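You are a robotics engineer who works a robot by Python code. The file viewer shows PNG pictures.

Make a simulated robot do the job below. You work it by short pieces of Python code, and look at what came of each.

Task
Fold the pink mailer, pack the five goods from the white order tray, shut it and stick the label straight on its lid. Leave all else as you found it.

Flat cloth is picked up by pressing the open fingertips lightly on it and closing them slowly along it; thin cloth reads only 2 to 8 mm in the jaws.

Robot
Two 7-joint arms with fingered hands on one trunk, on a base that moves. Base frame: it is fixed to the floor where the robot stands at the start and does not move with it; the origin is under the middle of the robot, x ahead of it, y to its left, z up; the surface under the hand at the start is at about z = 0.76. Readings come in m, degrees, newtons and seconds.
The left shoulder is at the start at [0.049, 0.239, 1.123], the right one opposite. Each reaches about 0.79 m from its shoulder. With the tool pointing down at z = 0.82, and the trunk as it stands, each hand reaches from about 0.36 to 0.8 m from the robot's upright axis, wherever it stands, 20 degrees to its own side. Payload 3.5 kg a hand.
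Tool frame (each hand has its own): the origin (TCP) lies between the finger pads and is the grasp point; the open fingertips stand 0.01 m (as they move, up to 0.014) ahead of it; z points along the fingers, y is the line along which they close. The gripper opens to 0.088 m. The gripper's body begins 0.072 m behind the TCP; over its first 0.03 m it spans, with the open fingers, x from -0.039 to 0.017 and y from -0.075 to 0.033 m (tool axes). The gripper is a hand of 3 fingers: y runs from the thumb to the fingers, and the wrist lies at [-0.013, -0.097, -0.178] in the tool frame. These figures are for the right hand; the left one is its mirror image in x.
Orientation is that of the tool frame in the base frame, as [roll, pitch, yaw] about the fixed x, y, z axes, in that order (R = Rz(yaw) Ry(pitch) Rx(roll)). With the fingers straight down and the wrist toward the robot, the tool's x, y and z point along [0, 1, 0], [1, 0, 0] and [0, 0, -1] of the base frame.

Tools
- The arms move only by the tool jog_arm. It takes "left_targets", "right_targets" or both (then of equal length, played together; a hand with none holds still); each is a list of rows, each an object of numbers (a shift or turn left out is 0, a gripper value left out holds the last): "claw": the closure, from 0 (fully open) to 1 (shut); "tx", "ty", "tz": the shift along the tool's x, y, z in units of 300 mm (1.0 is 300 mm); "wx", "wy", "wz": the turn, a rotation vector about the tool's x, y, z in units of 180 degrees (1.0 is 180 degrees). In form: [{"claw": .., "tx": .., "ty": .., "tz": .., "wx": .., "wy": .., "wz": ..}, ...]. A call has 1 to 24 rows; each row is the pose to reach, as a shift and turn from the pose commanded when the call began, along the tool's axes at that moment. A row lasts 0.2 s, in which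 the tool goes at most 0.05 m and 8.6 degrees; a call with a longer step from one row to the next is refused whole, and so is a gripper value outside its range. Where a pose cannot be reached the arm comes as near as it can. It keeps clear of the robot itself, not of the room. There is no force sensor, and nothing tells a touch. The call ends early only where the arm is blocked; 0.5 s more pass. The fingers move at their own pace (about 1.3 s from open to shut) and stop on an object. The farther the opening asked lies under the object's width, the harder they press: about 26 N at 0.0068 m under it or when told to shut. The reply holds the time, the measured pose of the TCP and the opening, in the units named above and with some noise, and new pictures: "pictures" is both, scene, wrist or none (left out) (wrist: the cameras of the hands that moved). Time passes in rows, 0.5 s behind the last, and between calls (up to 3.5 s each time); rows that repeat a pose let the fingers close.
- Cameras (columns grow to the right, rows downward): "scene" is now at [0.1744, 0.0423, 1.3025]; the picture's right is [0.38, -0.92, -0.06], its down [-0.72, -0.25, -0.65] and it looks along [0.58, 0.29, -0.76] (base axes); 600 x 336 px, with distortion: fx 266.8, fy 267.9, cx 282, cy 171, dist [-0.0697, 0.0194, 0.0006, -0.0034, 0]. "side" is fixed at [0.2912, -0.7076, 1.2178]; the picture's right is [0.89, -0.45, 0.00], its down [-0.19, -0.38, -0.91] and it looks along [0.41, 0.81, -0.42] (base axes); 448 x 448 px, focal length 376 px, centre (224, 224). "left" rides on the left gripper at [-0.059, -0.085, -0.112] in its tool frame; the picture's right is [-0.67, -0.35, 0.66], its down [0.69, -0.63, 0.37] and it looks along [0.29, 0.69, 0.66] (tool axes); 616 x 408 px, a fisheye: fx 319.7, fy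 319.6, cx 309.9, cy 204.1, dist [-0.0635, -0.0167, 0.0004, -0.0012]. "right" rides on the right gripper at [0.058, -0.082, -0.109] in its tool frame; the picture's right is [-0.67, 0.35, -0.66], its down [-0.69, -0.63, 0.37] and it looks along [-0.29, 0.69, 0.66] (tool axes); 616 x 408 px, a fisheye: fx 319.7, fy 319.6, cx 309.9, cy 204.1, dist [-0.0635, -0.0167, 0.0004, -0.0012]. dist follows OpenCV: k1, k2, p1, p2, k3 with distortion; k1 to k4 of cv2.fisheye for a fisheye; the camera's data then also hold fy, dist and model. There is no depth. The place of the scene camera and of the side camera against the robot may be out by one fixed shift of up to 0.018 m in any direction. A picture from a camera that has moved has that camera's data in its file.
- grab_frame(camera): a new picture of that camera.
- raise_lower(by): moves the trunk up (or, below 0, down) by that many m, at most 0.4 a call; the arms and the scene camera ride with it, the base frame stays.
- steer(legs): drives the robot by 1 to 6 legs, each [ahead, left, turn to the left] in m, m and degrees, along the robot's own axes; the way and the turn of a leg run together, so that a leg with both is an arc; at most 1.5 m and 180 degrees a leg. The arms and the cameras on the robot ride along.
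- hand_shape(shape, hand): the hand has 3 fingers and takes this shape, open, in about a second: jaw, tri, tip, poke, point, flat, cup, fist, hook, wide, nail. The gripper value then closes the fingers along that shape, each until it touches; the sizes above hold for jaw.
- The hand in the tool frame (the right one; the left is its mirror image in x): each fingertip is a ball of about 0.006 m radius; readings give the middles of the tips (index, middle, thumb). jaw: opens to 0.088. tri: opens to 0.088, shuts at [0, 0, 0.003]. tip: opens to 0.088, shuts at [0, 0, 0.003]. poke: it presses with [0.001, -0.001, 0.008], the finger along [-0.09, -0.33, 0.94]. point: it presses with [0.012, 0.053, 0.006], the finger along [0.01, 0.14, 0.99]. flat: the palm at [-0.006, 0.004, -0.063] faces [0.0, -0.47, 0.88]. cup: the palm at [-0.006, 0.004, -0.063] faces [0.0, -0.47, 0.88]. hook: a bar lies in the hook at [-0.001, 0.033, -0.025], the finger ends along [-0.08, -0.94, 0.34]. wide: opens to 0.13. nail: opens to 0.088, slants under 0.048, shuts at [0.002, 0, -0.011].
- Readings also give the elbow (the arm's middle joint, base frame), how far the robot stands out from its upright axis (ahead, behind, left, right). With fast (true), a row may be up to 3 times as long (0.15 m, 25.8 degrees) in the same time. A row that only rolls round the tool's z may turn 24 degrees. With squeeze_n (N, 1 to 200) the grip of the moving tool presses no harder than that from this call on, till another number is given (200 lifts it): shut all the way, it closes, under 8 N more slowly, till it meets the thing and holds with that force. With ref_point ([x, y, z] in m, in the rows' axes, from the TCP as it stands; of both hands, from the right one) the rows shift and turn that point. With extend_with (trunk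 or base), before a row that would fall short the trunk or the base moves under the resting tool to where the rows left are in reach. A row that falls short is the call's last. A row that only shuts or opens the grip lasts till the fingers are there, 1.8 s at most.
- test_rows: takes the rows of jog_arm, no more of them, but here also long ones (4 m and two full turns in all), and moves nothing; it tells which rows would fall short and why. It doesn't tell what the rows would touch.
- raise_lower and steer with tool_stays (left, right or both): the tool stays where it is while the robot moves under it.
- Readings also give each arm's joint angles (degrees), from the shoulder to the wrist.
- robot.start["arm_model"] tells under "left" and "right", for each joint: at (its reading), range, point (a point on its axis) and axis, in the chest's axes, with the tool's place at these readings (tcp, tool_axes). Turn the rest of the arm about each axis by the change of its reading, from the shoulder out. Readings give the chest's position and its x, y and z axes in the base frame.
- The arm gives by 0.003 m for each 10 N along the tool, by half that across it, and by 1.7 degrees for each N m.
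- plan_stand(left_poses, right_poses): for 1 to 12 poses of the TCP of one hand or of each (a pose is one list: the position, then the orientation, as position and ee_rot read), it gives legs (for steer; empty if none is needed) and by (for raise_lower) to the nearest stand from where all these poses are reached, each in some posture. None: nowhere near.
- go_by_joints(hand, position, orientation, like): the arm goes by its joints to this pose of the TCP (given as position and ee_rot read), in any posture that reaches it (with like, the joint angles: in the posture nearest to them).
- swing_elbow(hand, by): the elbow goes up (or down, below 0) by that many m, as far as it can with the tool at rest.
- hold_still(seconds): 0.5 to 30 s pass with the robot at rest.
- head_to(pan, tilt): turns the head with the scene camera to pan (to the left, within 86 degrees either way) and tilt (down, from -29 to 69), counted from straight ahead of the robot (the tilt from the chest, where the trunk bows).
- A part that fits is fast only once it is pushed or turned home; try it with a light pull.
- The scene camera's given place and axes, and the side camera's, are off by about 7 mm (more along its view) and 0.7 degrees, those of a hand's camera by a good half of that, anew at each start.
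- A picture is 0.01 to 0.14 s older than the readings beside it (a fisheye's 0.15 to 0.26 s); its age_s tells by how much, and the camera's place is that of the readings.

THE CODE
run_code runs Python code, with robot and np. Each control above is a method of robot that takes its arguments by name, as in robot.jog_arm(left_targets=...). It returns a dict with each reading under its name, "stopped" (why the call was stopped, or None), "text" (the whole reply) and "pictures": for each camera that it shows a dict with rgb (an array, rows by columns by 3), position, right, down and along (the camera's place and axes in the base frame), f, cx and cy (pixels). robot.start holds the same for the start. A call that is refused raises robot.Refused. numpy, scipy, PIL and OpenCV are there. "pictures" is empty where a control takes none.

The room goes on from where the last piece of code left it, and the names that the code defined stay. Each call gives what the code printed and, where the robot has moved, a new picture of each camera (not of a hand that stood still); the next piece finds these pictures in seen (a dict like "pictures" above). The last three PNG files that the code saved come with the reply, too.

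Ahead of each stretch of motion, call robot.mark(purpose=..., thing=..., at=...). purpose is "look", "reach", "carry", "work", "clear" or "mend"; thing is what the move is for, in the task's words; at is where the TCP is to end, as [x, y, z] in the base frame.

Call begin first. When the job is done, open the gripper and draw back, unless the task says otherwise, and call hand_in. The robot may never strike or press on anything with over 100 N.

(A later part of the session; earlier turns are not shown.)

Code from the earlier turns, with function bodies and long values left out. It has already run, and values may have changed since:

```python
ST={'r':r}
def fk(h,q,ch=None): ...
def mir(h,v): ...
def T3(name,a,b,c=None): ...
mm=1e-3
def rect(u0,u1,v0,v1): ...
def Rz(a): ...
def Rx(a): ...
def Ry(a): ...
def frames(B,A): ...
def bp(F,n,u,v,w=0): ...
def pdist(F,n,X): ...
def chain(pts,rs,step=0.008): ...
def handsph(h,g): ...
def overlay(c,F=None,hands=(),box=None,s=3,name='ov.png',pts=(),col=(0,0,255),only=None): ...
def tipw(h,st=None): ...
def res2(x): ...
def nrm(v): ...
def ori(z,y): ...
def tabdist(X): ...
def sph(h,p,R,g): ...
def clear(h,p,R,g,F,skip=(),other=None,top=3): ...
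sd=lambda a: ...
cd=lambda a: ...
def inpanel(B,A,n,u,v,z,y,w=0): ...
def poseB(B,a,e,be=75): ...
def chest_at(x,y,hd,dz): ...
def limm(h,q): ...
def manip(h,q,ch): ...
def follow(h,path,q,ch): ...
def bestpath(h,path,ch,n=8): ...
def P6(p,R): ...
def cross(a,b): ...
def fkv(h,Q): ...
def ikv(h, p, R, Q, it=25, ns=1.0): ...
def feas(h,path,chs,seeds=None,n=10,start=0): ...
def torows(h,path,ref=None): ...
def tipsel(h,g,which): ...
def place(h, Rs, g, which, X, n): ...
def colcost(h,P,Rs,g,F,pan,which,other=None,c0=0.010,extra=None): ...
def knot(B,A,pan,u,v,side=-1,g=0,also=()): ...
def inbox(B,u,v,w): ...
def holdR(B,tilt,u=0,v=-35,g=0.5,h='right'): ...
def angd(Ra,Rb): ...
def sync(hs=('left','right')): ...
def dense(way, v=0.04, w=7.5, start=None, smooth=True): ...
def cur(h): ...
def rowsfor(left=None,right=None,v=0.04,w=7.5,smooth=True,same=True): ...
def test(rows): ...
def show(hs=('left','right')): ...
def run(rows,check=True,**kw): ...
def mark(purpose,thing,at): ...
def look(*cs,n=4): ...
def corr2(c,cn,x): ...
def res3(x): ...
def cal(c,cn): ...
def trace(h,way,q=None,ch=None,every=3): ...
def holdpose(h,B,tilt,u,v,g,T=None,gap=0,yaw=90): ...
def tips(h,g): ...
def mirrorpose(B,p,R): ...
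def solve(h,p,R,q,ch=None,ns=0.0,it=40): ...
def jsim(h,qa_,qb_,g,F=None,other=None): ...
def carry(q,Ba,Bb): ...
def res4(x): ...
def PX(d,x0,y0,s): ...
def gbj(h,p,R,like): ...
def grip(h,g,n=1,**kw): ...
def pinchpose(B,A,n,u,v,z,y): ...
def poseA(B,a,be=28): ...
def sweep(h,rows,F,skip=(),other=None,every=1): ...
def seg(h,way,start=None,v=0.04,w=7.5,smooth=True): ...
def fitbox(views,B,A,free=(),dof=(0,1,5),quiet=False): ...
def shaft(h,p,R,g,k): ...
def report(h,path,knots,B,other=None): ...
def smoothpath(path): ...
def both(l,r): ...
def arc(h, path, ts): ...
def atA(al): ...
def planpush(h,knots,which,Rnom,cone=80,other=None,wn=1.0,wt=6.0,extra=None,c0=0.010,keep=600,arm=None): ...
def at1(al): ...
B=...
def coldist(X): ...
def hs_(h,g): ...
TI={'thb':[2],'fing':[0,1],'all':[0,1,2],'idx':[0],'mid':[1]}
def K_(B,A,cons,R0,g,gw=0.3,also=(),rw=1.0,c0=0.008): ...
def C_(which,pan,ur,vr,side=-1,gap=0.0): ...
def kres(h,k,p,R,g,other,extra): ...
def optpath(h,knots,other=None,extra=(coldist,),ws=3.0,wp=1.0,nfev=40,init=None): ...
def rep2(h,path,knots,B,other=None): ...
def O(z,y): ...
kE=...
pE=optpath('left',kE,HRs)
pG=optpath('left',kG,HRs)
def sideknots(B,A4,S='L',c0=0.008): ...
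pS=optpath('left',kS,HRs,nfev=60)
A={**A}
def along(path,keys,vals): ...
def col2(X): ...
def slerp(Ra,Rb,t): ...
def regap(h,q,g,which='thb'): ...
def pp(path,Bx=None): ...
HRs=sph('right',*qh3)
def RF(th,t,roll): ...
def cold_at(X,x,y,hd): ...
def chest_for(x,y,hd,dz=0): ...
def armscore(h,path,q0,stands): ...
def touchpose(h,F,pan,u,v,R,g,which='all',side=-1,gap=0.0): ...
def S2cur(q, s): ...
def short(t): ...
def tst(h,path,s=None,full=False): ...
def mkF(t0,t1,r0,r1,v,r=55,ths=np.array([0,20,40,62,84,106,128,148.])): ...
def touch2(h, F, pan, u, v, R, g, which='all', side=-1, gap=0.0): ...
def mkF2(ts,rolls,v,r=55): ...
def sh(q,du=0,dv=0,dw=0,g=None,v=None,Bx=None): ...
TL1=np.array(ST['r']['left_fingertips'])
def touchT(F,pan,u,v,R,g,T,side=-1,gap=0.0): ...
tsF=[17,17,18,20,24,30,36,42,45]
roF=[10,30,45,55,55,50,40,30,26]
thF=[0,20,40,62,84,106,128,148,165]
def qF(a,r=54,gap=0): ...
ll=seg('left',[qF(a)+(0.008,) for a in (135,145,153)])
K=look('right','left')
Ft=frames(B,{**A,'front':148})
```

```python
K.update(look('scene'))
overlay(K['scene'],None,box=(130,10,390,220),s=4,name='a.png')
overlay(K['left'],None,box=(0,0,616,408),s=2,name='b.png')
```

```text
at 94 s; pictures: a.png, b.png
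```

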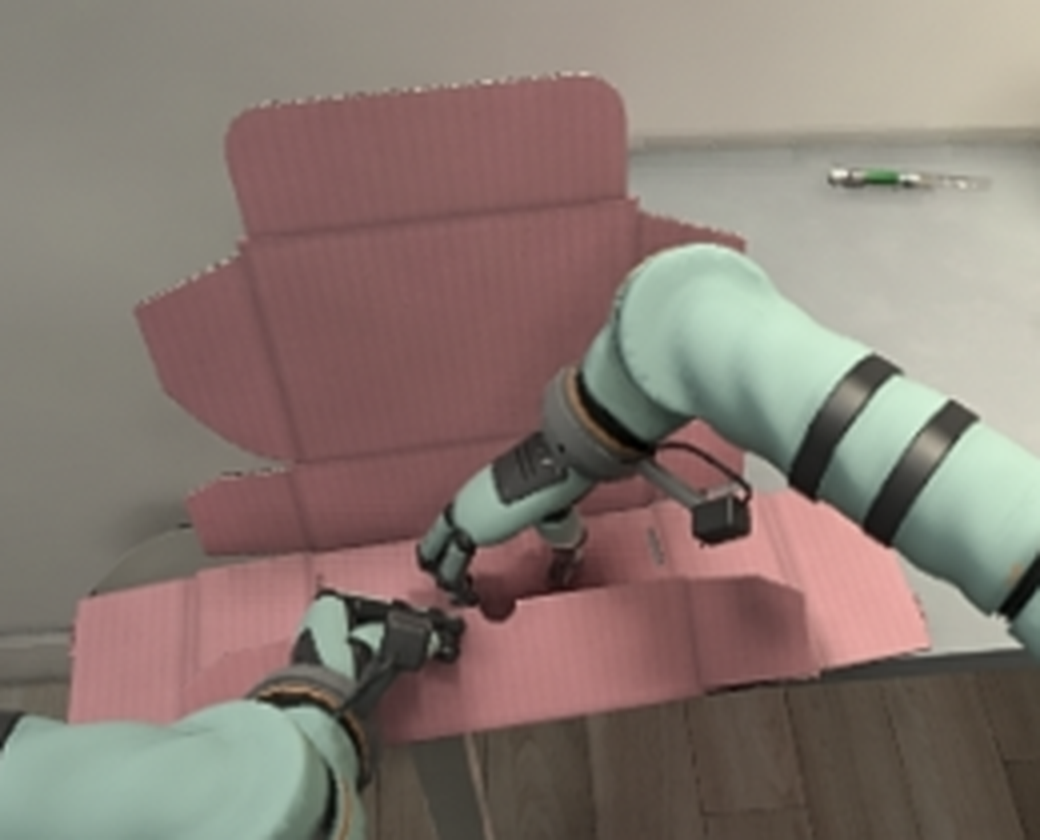

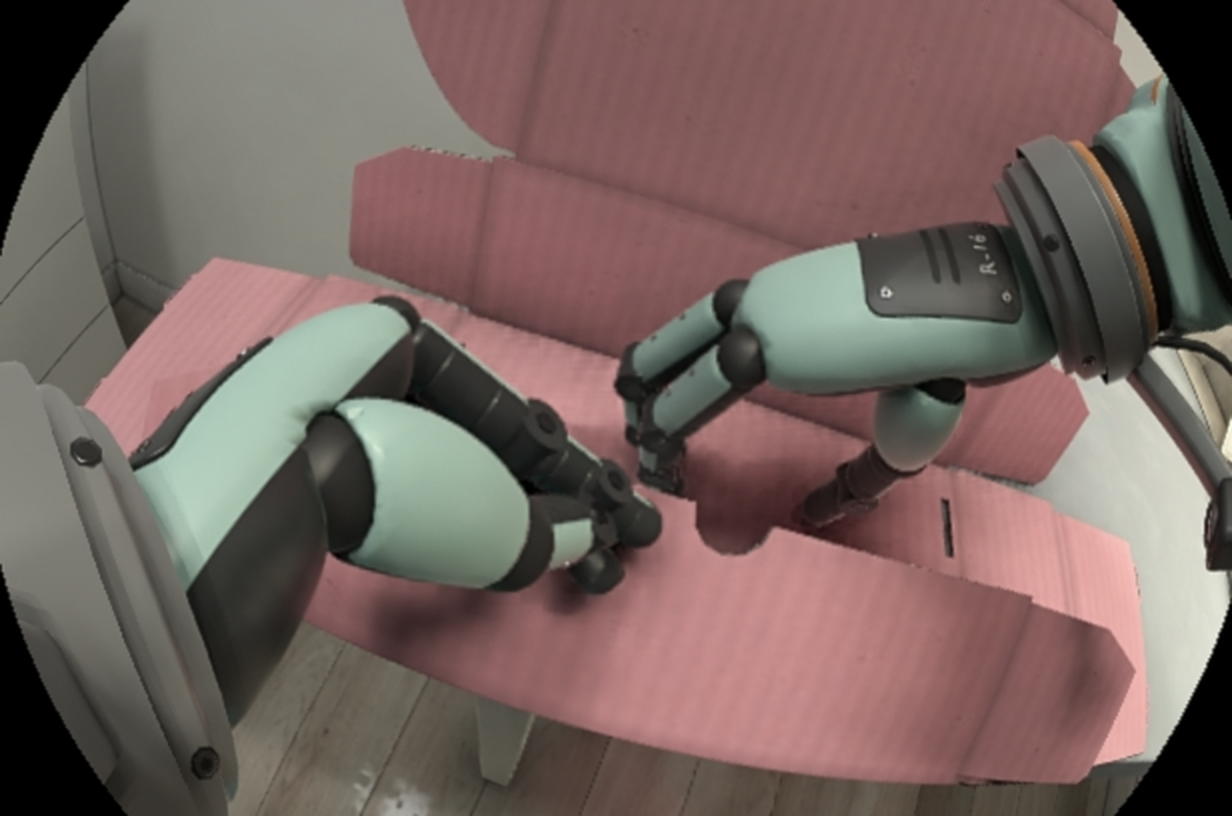

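```python
v1=(K['scene'],PX(dict(IBL=(79,601),OBL=(198,573),BBL=(308,551),EBbL=(204,552),EBL=(188,497),DFL=(135,309),LL=(240,241),LR=(637,199),DFR=(745,240),IFR=(928,646),BFR=(703,692),FTR=(697,577),EFR=(803,591),EFbR=(818,676)),130,10,4))
v2=(K['left'],PX(dict(IBL=(216,257),OBL=(328,276),EBbL=(350,258),EBL=(356,166),FTR=(1031,597),EFR=(1134,668),EFbR=(1080,783),IBR=(1130,542),IFR=(1144,752),BFR=(962,780),EBbR=(1036,487),EBR=(1088,412)),0,0,2))
B1,A1=fitbox([v1,v2],B,{**A,'front':147},free=('front','back','efR','ebL','ebR','lid'))
Ft=frames(B1,A1); overlay(K['right'],Ft,s=1.5,name='b.png');
```

```text
box [0.444 0.471 0.761] rpy [0.  0.  8.8] {'back': 78.7, 'lid': 0.6, 'ebL': -7.1, 'ebR': -5.5, 'oL': -1.8, 'front': 141.9, 'efR': -14.2} res [0.3 0.2 1.  2.  1.1 0.2 1.1 1.  1.  1.3 1.3 2.8 1.4 1.3 0.4 2.2 3.  0.6 0.6 0.2 0.1 3.6 2.5 2.7 2.3 0.5]
at 94 s; pictures: b.png
```

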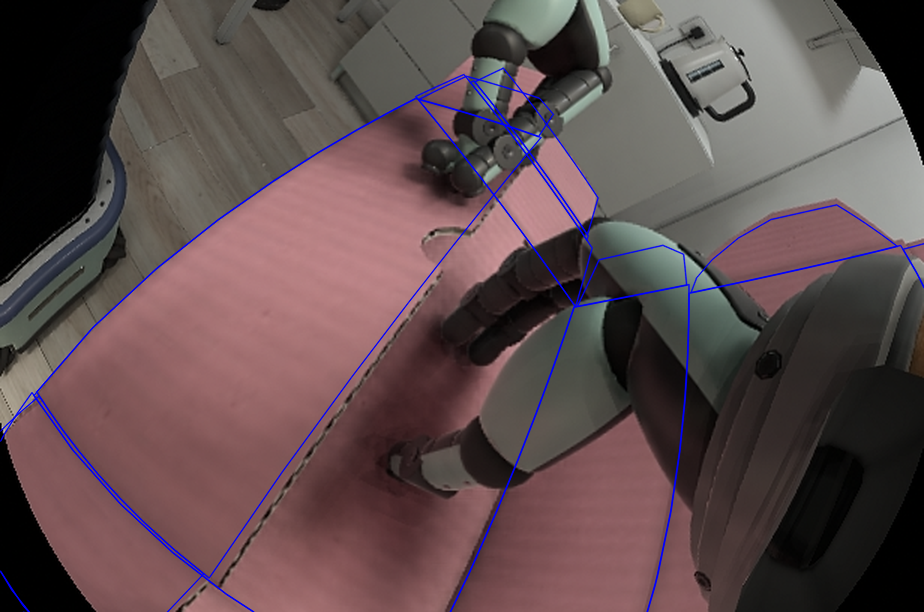

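```python
B=B1; A={**A,'back':81,'lid':-1}
c=cur('left'); ll=[sh(c,0,0,-3),sh(c,0,0,-6)]
mark('work','pink mailer: crease front wall',ll[-1][0])
run({'left':ll}); show(('right',))
K=look('right')
Ft=frames(B,{**A,'front':148}); overlay(K['right'],Ft,s=1.5,name='b.png');
```

```text
left p [0.41  0.495 0.802] dp mm [-2.9  3.   7.8] dR 0.3 w 0.0001 q [66.8, 44.0, -89.1, 117.7, 155.3, 84.9, -34.5]
t 94.7 chest [-0.0465, 0.4166, 1.1223] None
right p [0.466 0.461 0.773] dp mm [ 1.6 -0.8  7.3] dR 0.9 w 0.0435 q [58.1, 22.6, -41.6, 70.6, 99.5, -81.9, -34.9]
t 94.7 chest [-0.0465, 0.4166, 1.1223] None
at 95 s; pictures: scene, side, b.png
```

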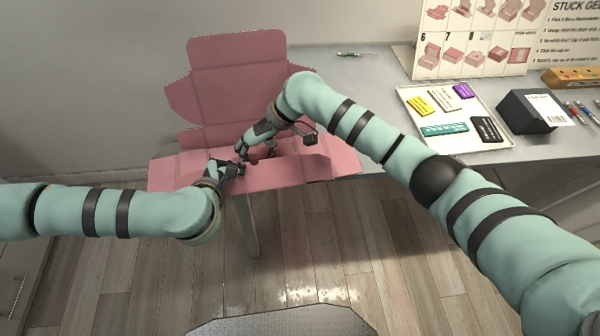

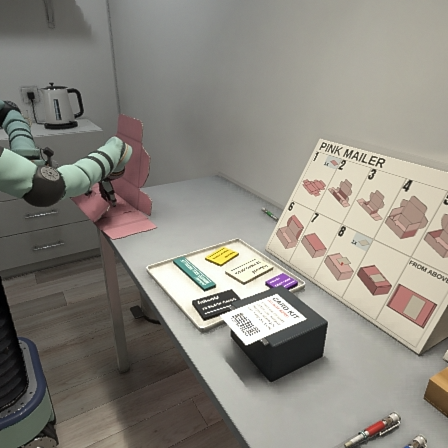

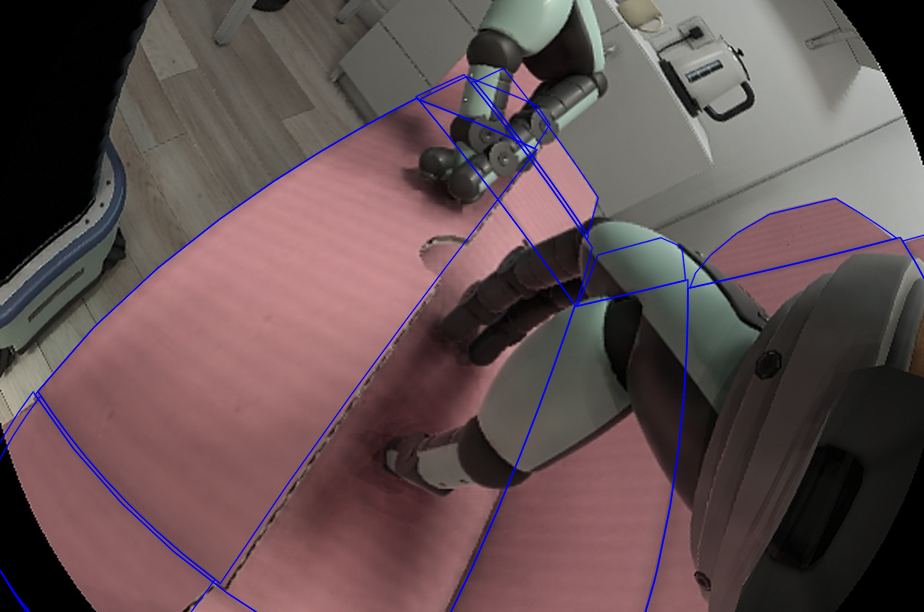

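```python
Bold=kE[0]['F']['base']
pE=[carry(q,Bold,B) for q in pE]; pG=[carry(q,Bold,B) for q in pG]; pS=[carry(q,Bold,B) for q in pS]; Bp=B
A4={**A,'front':84}
Rc=cur('left')[1]
def qFr(a,R,v=33,gap=0): return touchT(frames(B,{**A,'front':a}),'front',-72.4-54,v,R,1.0,TL1,gap=gap)
rel=[qFr(a,slerp(Rc,pE[0][1],t),v,gap) for a,t,v,gap in((140,0.05,33,0.002),(120,0.2,36,0.003),(100,0.35,42,0.004),(80,0.5,55,0.006))]
pp(rel); 
print(tst('left',rel+pE,full=True))
for k in kE: print(k['cons'],k['also'])
rep2('left',[carry(q,B,Bold) for q in pE],kE,Bold,HRs)
```

```text
[-36.  27.  47.] z [ 0.34 -0.69 -0.64] y [ 0.83  0.54 -0.14] g 1.00
[-58.  29.  53.] z [ 0.33 -0.6  -0.72] y [ 0.84  0.54 -0.06] g 1.00
[-79.  35.  54.] z [ 0.33 -0.5  -0.8 ] y [0.85 0.53 0.02] g 1.00
[-100.   48.   49.] z [ 0.33 -0.4  -0.86] y [0.86 0.51 0.1 ] g 1.00
every row is in reach
left fingertips at the last pose, as now bent (base frame): [[0.371, 0.525, 0.801], [0.364, 0.538, 0.794], [0.375, 0.534, 0.801]]
[{'w': 'fing', 'pan': 'efL', 'ur': array([-0.112, -0.104]), 'vr': array([0.152, 0.16 ]), 'side': -1, 'gap': 0.0}] ()
[{'w': 'fing', 'pan': 'efL', 'ur': array([-0.112, -0.104]), 'vr': array([0.152, 0.16 ]), 'side': -1, 'gap': 0.0}] ()
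[{'w': 'fing', 'pan': 'efL', 'ur': array([-0.112, -0.104]), 'vr': array([0.152, 0.16 ]), 'side': -1, 'gap': 0.0}] ()
[{'w': 'fing', 'pan': 'efL', 'ur': array([-0.112, -0.104]), 'vr': array([0.152, 0.16 ]), 'side': -1, 'gap': 0.0}] ()
[{'w': 'fing', 'pan': 'efL', 'ur': array([-0.112, -0.104]), 'vr': array([0.152, 0.16 ]), 'side': -1, 'gap': 0.0}] ()
[{'w': 'fing', 'pan': 'efL', 'ur': array([-0.112, -0.104]), 'vr': array([0.152, 0.16 ]), 'side': -1, 'gap': 0.0}, {'w': 'thb', 'pan': 'front', 'ur': array([-0.115, -0.1  ]), 'vr': array([0.045, 0.095]), 'side': -1, 'gap': 0.0}] ()
[{'w': 'fing', 'pan': 'efL', 'ur': array([-0.112, -0.104]), 'vr': array([0.152, 0.16 ]), 'side': -1, 'gap': 0.0}, {'w': 'thb', 'pan': 'front', 'ur': array([-0.115, -0.1  ]), 'vr': array([0.045, 0.095]), 'side': -1, 'gap': 0.0}] ()
[-119  144   29] z [ 0.35  0.   -0.94] y [0.87 0.36 0.33] g0.27 [[-112, 160, -9]] (1.2, 'efL') [(33.3, 'oL', 'mid'), (34.1, 'oL', 'idx')]
[-101  145   28] z [ 0.33 -0.06 -0.94] y [0.92 0.24 0.3 ] g0.29 [[-108, 155, -11]] (4.1, 'efL') [(29.0, 'oL', 'mid'), (31.3, 'oL', 'idx')]
[-84 140  30] z [ 0.32 -0.14 -0.94] y [0.94 0.17 0.3 ] g0.30 [[-108, 154, -13]] (4.0, 'efL') [(29.9, 'oL', 'mid'), (31.6, 'front', 'idx')]
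[-71 127  32] z [ 0.33 -0.25 -0.91] y [0.94 0.14 0.3 ] g0.31 [[-108, 154, -14]] (4.5, 'efL') [(26.1, 'front', 'thb'), (30.2, 'oL', 'thb')]
[-62 106  34] z [ 0.36 -0.35 -0.86] y [0.93 0.17 0.32] g0.35 [[-109, 154, -13]] (4.5, 'efL') [(11.7, 'front', 'thb'), (23.2, 'base', 'thb')]
[-59  85  38] z [ 0.44 -0.44 -0.78] y [0.9  0.27 0.35] g0.53 [[-112, 152, -12], [-100, 76, -7]] (3.0, 'front') [(21.7, 'base', 'thb'), (22.2, 'front', 'palm')]
[-64  71  39] z [ 0.38 -0.48 -0.79] y [0.93 0.19 0.33] g0.67 [[-112, 153, -10], [-104, 66, -7]] (3.1, 'efL') [(17.4, 'front', 'palm'), (18.5, 'efL', 'palm')]
at 95 s; pictures: scene, side
```

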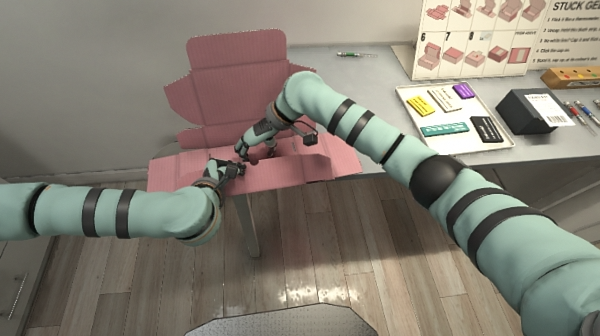

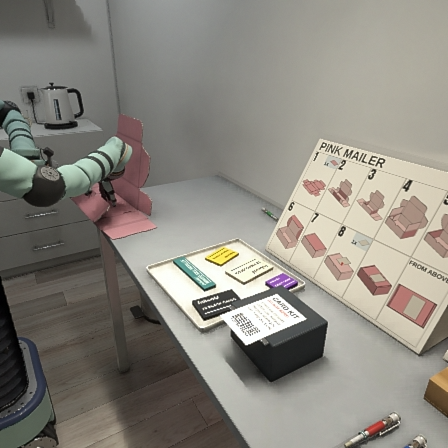

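```python
def attip(h,X,R,g,which='fing'): return (X-R@tips(h,g)[TI[which]].mean(0),R,g)
way=[q+(0.02,) for q in rel]+[attip('left',inbox(B,-112,110,46),slerp(Rc,pE[0][1],0.8),0.6),sh(pE[0],-17,0,0)]
ll=seg('left',way); F4=frames(B,{**A,'front':80})
print(len(ll),sweep('left',{'left':ll[6:]},F4))
mark('reach','pink mailer: front-left ear',ll[-1][0])
run({'left':ll}); show(('right',))
K=look('scene','right','left')
F4=frames(B,A4)
overlay(K['scene'],F4,box=(130,10,390,250),s=4,name='a.png');overlay(K['right'],F4,s=1.5,name='b.png');overlay(K['left'],F4,s=1.5,name='c.png');
```

```text
9 [((14.3, 'efL', 'idx'), 2), ((18.2, 'efL', 'mid'), 0), ((18.3, 'efL', 'mid'), 1)]
left p [0.288 0.593 0.791] dp mm [0.4 1.  0.9] dR 0.3 w 0.0636 q [91.7, 30.9, -123.8, 135.0, 144.9, 146.3, -72.7]
t 97.8 chest [-0.0439, 0.419, 1.122] None
right p [0.466 0.461 0.773] dp mm [ 1.8 -0.2  7.2] dR 0.7 w 0.0441 q [58.1, 22.9, -41.8, 71.7, 99.2, -82.0, -33.6]
t 97.8 chest [-0.0439, 0.419, 1.122] None
at 98 s; pictures: scene, left, side, a.png, b.png, c.png
```

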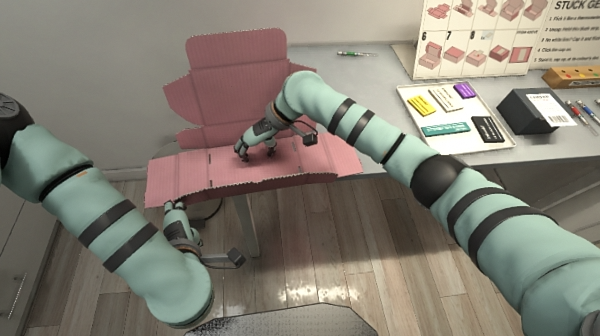

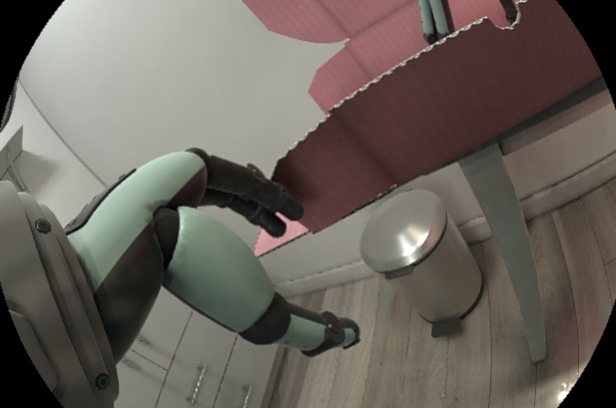

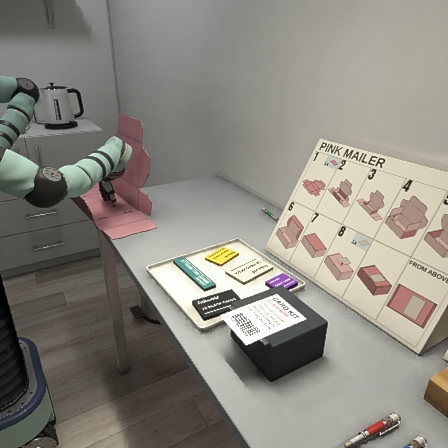

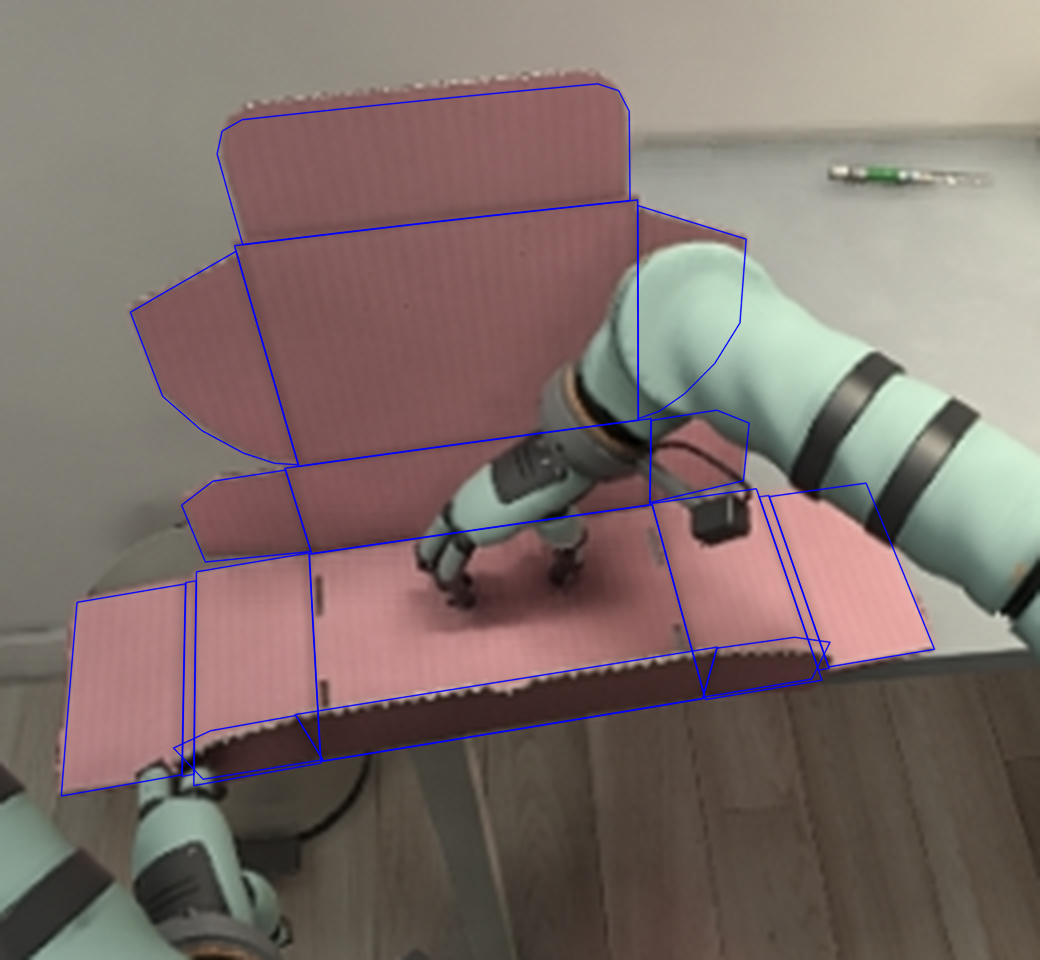

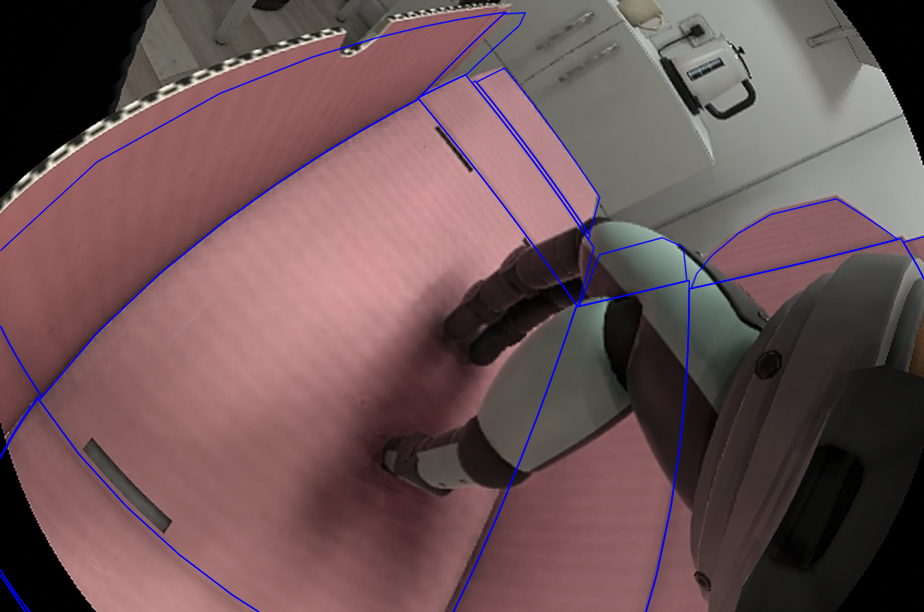

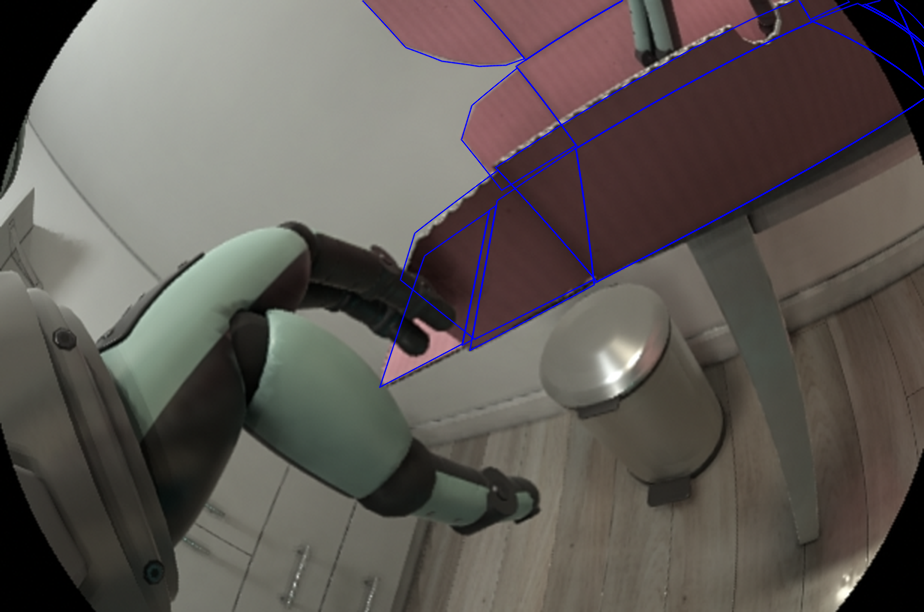

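```python
A={**A,'front':81.5,'efL':-4,'efR':-6}
aE=[0,25,50,75,100,125,148]
ll=seg('left',[q+(0.012,) for q in pE]); print(len(ll))
mark('work','pink mailer: fold front-left ear in',ll[-1][0])
run({'left':ll}); print(ST['r']['left_fingertips'])
K=look('scene','right','left')
F4=frames(B,{**A,'front':84,'efL':148})
overlay(K['scene'],F4,box=(130,10,390,250),s=4,name='a.png');overlay(K['right'],F4,s=1.5,name='b.png');overlay(K['left'],F4,s=1.5,name='c.png');
```

```text
12
left p [0.37  0.533 0.8  ] dp mm [ 0.1  2.2 -0.7] dR 0.3 w 0.0211 q [76.7, 47.4, -109.5, 126.4, 134.6, 97.9, -58.6]
t 100.7 chest [-0.0444, 0.4187, 1.1234] None
[[-0.0043, 0.0115, 0.0025], [0.0087, 0.0164, 0.0017], [-0.001, -0.0075, -0.0006]]
at 101 s; pictures: scene, left, side, a.png, b.png, c.png
```

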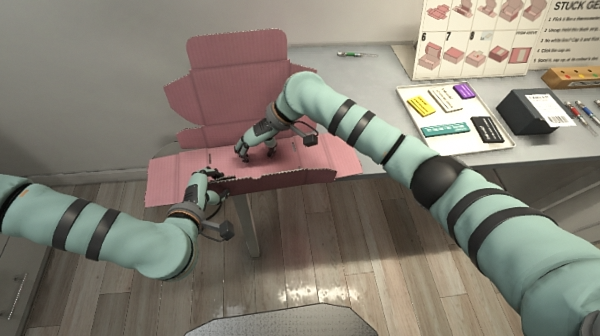

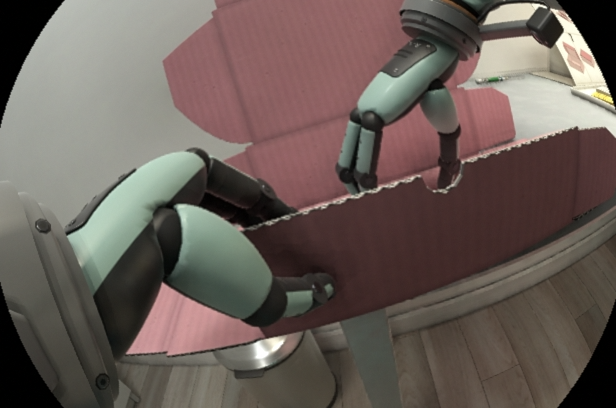

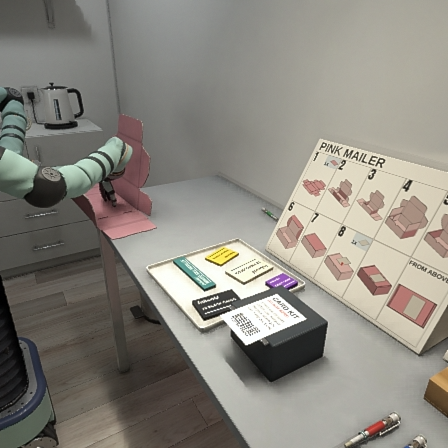

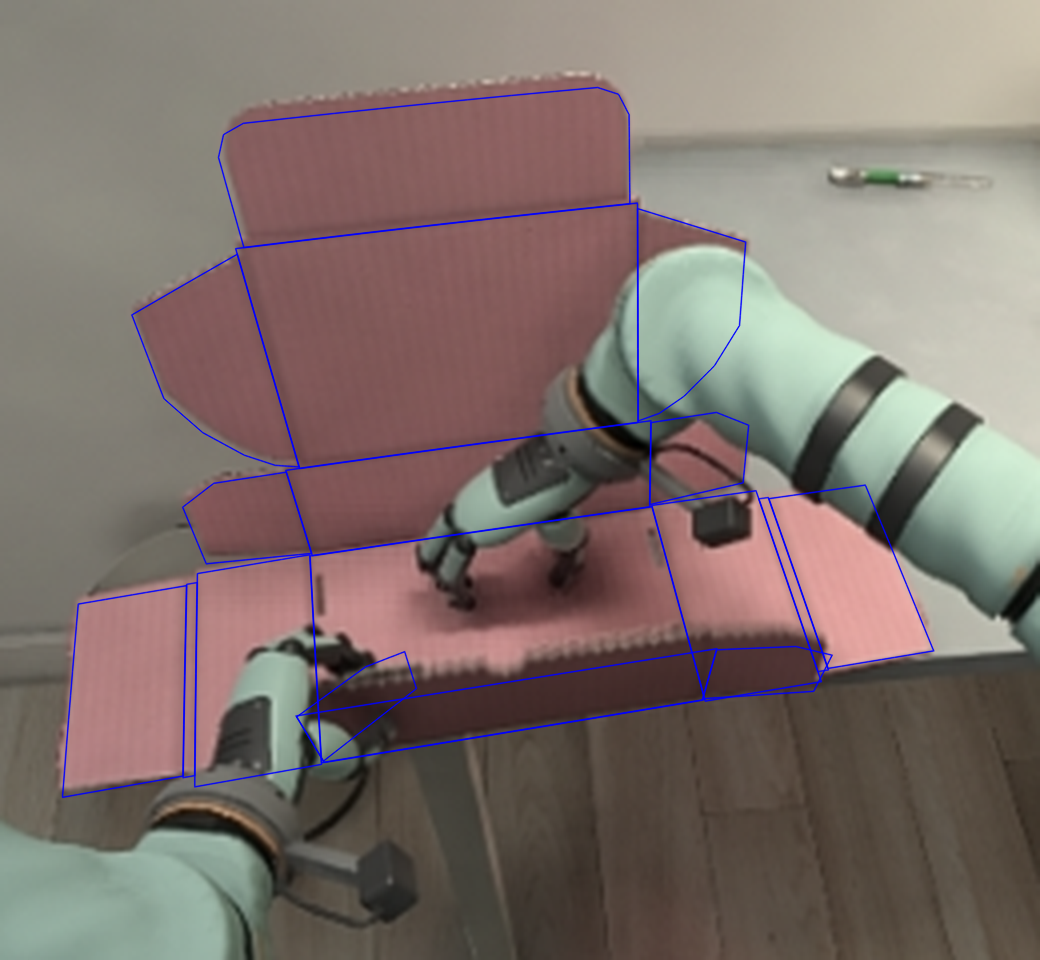

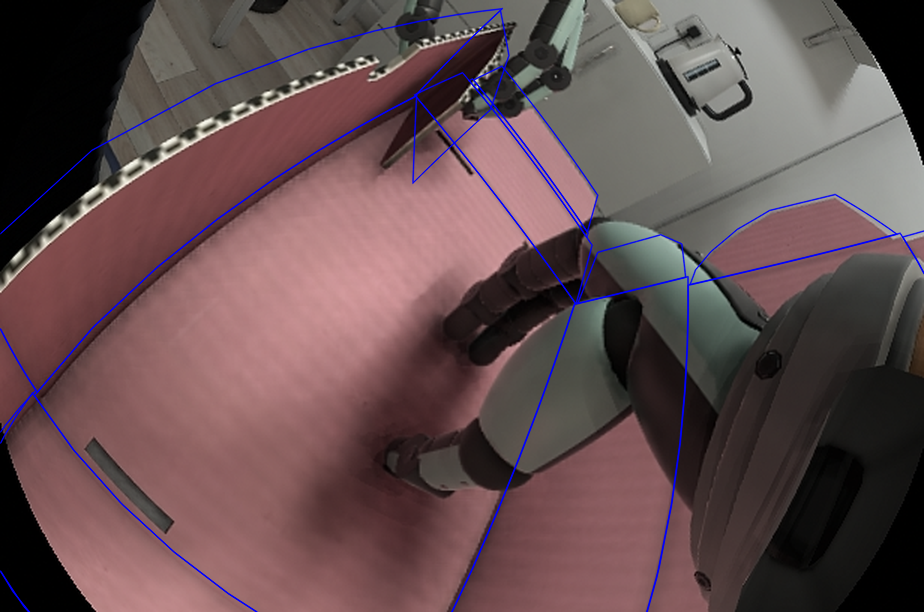

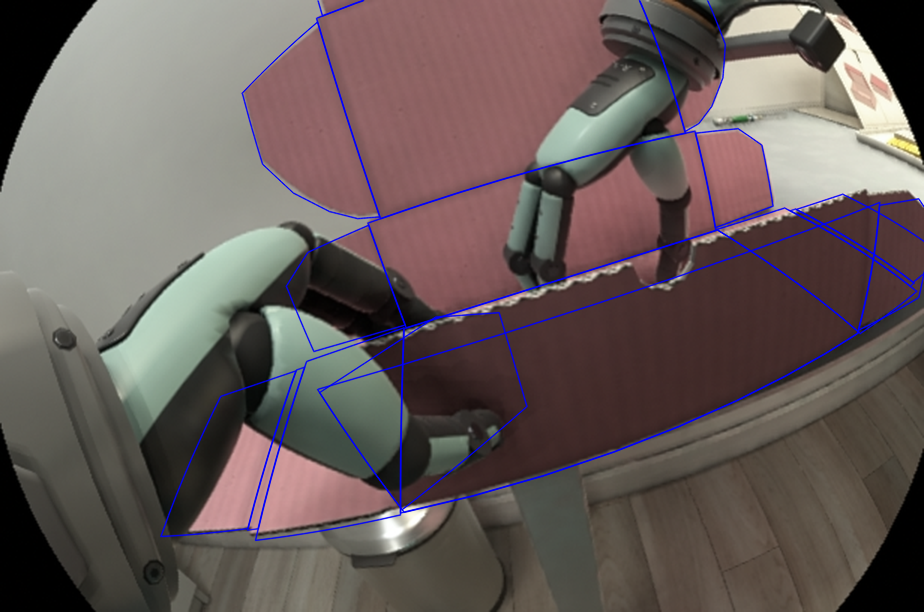

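```python
r=robot.hold_still(seconds=0.5); ST['r']=r; print(r['left_fingertips'],r['left_gripper_width']); show()
K=look('scene','right','left')
F4=frames(B,{**A,'front':100,'efL':160})
overlay(K['scene'],F4,box=(130,130,390,250),s=4,name='a.png');overlay(K['right'],None,box=(200,0,420,140),s=5,name='b.png');overlay(K['left'],F4,s=1.5,name='c.png');
```

```text
[[-0.005, 0.0126, 0.0033], [0.0101, 0.0154, 0.0032], [-0.001, -0.0144, 0.0022]] 0.0175
left p [0.371 0.531 0.801] dp mm [0.4 0.7 0.1] dR 0.1 w 0.0175 q [76.7, 47.3, -109.5, 126.3, 134.8, 97.7, -58.5]
right p [0.464 0.462 0.773] dp mm [-0.2  1.1  7.1] dR 0.8 w 0.0437 q [58.0, 22.8, -41.8, 71.4, 99.1, -82.0, -33.8]
t 101.8 chest [-0.0444, 0.4183, 1.1234] None
at 102 s; pictures: scene, side, a.png, b.png, c.png
```

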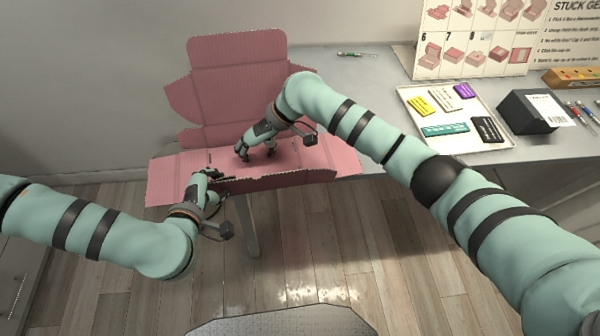

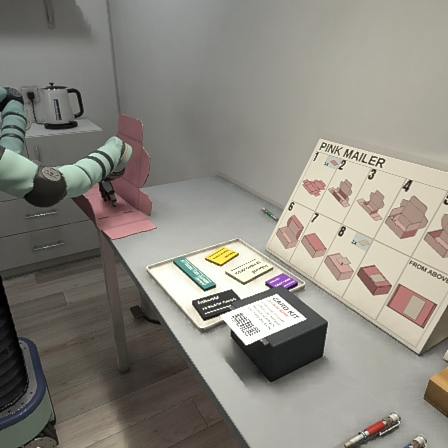

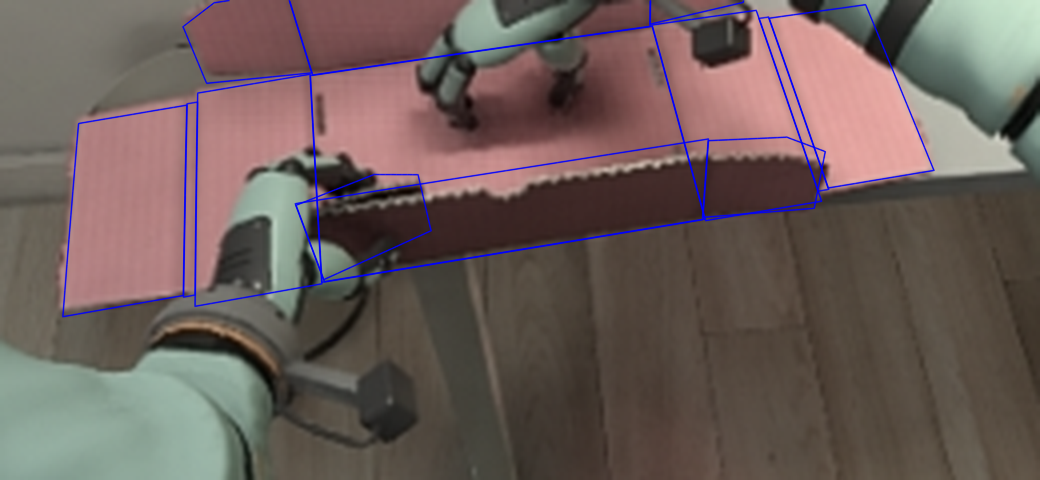

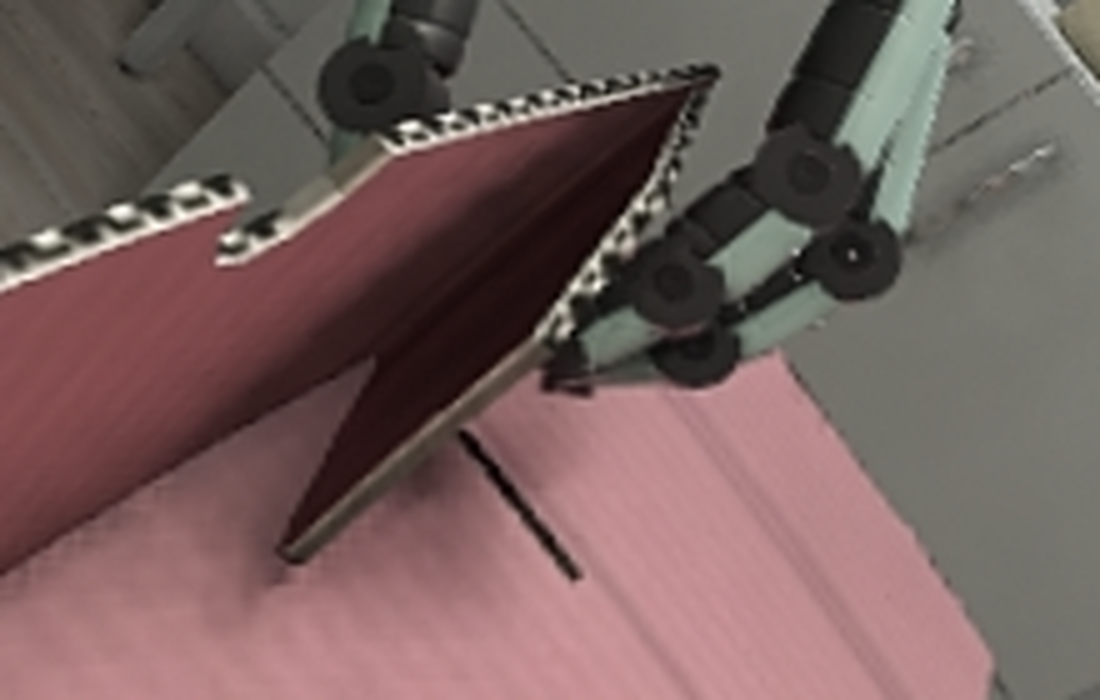

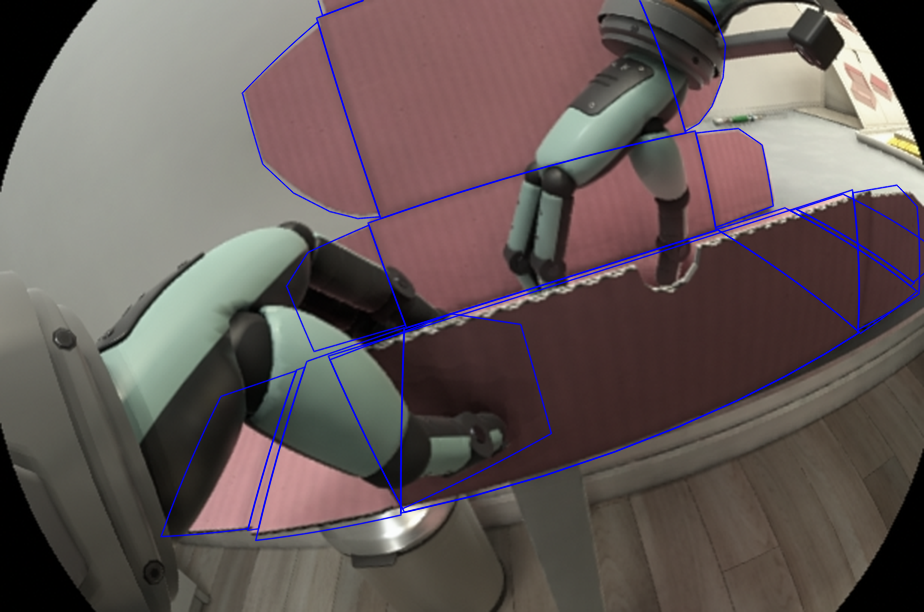

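```python
v1=(K['right'],PX(dict(EFbL=(292,552),FTL=(716,72),EFL=(548,335),BFL=(372,355)),200,0,5))
v2=(K['scene'],PX(dict(FTR=(706,155),EFR=(826,165),BFR=(703,217),IFL=(60,310),IBL=(80,121),IFR=(930,167),BBL=(310,72)),130,130,4))
B1,A1=fitbox([v1,v2],B,{**A,'front':95,'efL':160},free=('front','efL','efR'))
```

```text
box [0.447 0.473 0.761] rpy [0.  0.  8.6] {'back': 81.0, 'lid': -1.0, 'ebL': -4.1, 'ebR': -7.3, 'oL': -1.8, 'front': 87.4, 'efL': 162.9, 'efR': -5.2} res [4.2 0.6 0.1 8.2 1.2 0.2 0.7 0.1 1.1 0.2 0.7]
at 102 s; pictures: none, as the robot has not moved
```

```python
B=B1
way=[(pE[5][0],pE[5][1],0.45,0.012),sh(pE[4],0,2,0,g=0.3,v=0.015),sh(pE[3],0,5,2,g=0.28,v=0.018),sh(pE[2],6,14,16,g=0.28,v=0.025)]
ll=seg('left',way); print(len(ll))
mark('clear','pink mailer: front-left ear',ll[-1][0])
run({'left':ll}); print(ST['r']['left_fingertips'])
K=look('scene','right','left')
F4=frames(B,{**A,'front':82,'efL':95})
overlay(K['scene'],F4,box=(130,130,390,250),s=4,name='a.png');overlay(K['right'],F4,box=(200,0,420,140),s=5,name='b.png');overlay(K['left'],F4,s=1.5,name='c.png');
```

```text
6
left p [0.344 0.612 0.807] dp mm [ 0.5  1.2 -0.4] dR 0.3 w 0.0639 q [85.1, 54.4, -114.7, 135.2, 147.6, 107.3, -74.5]
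t 103.6 chest [-0.0444, 0.4183, 1.1236] None
[[-0.005, 0.0385, 0.003], [0.0084, 0.0381, 0.0028], [0.0001, -0.0388, 0.0029]]
at 104 s; pictures: scene, left, side, a.png, b.png, c.png
```

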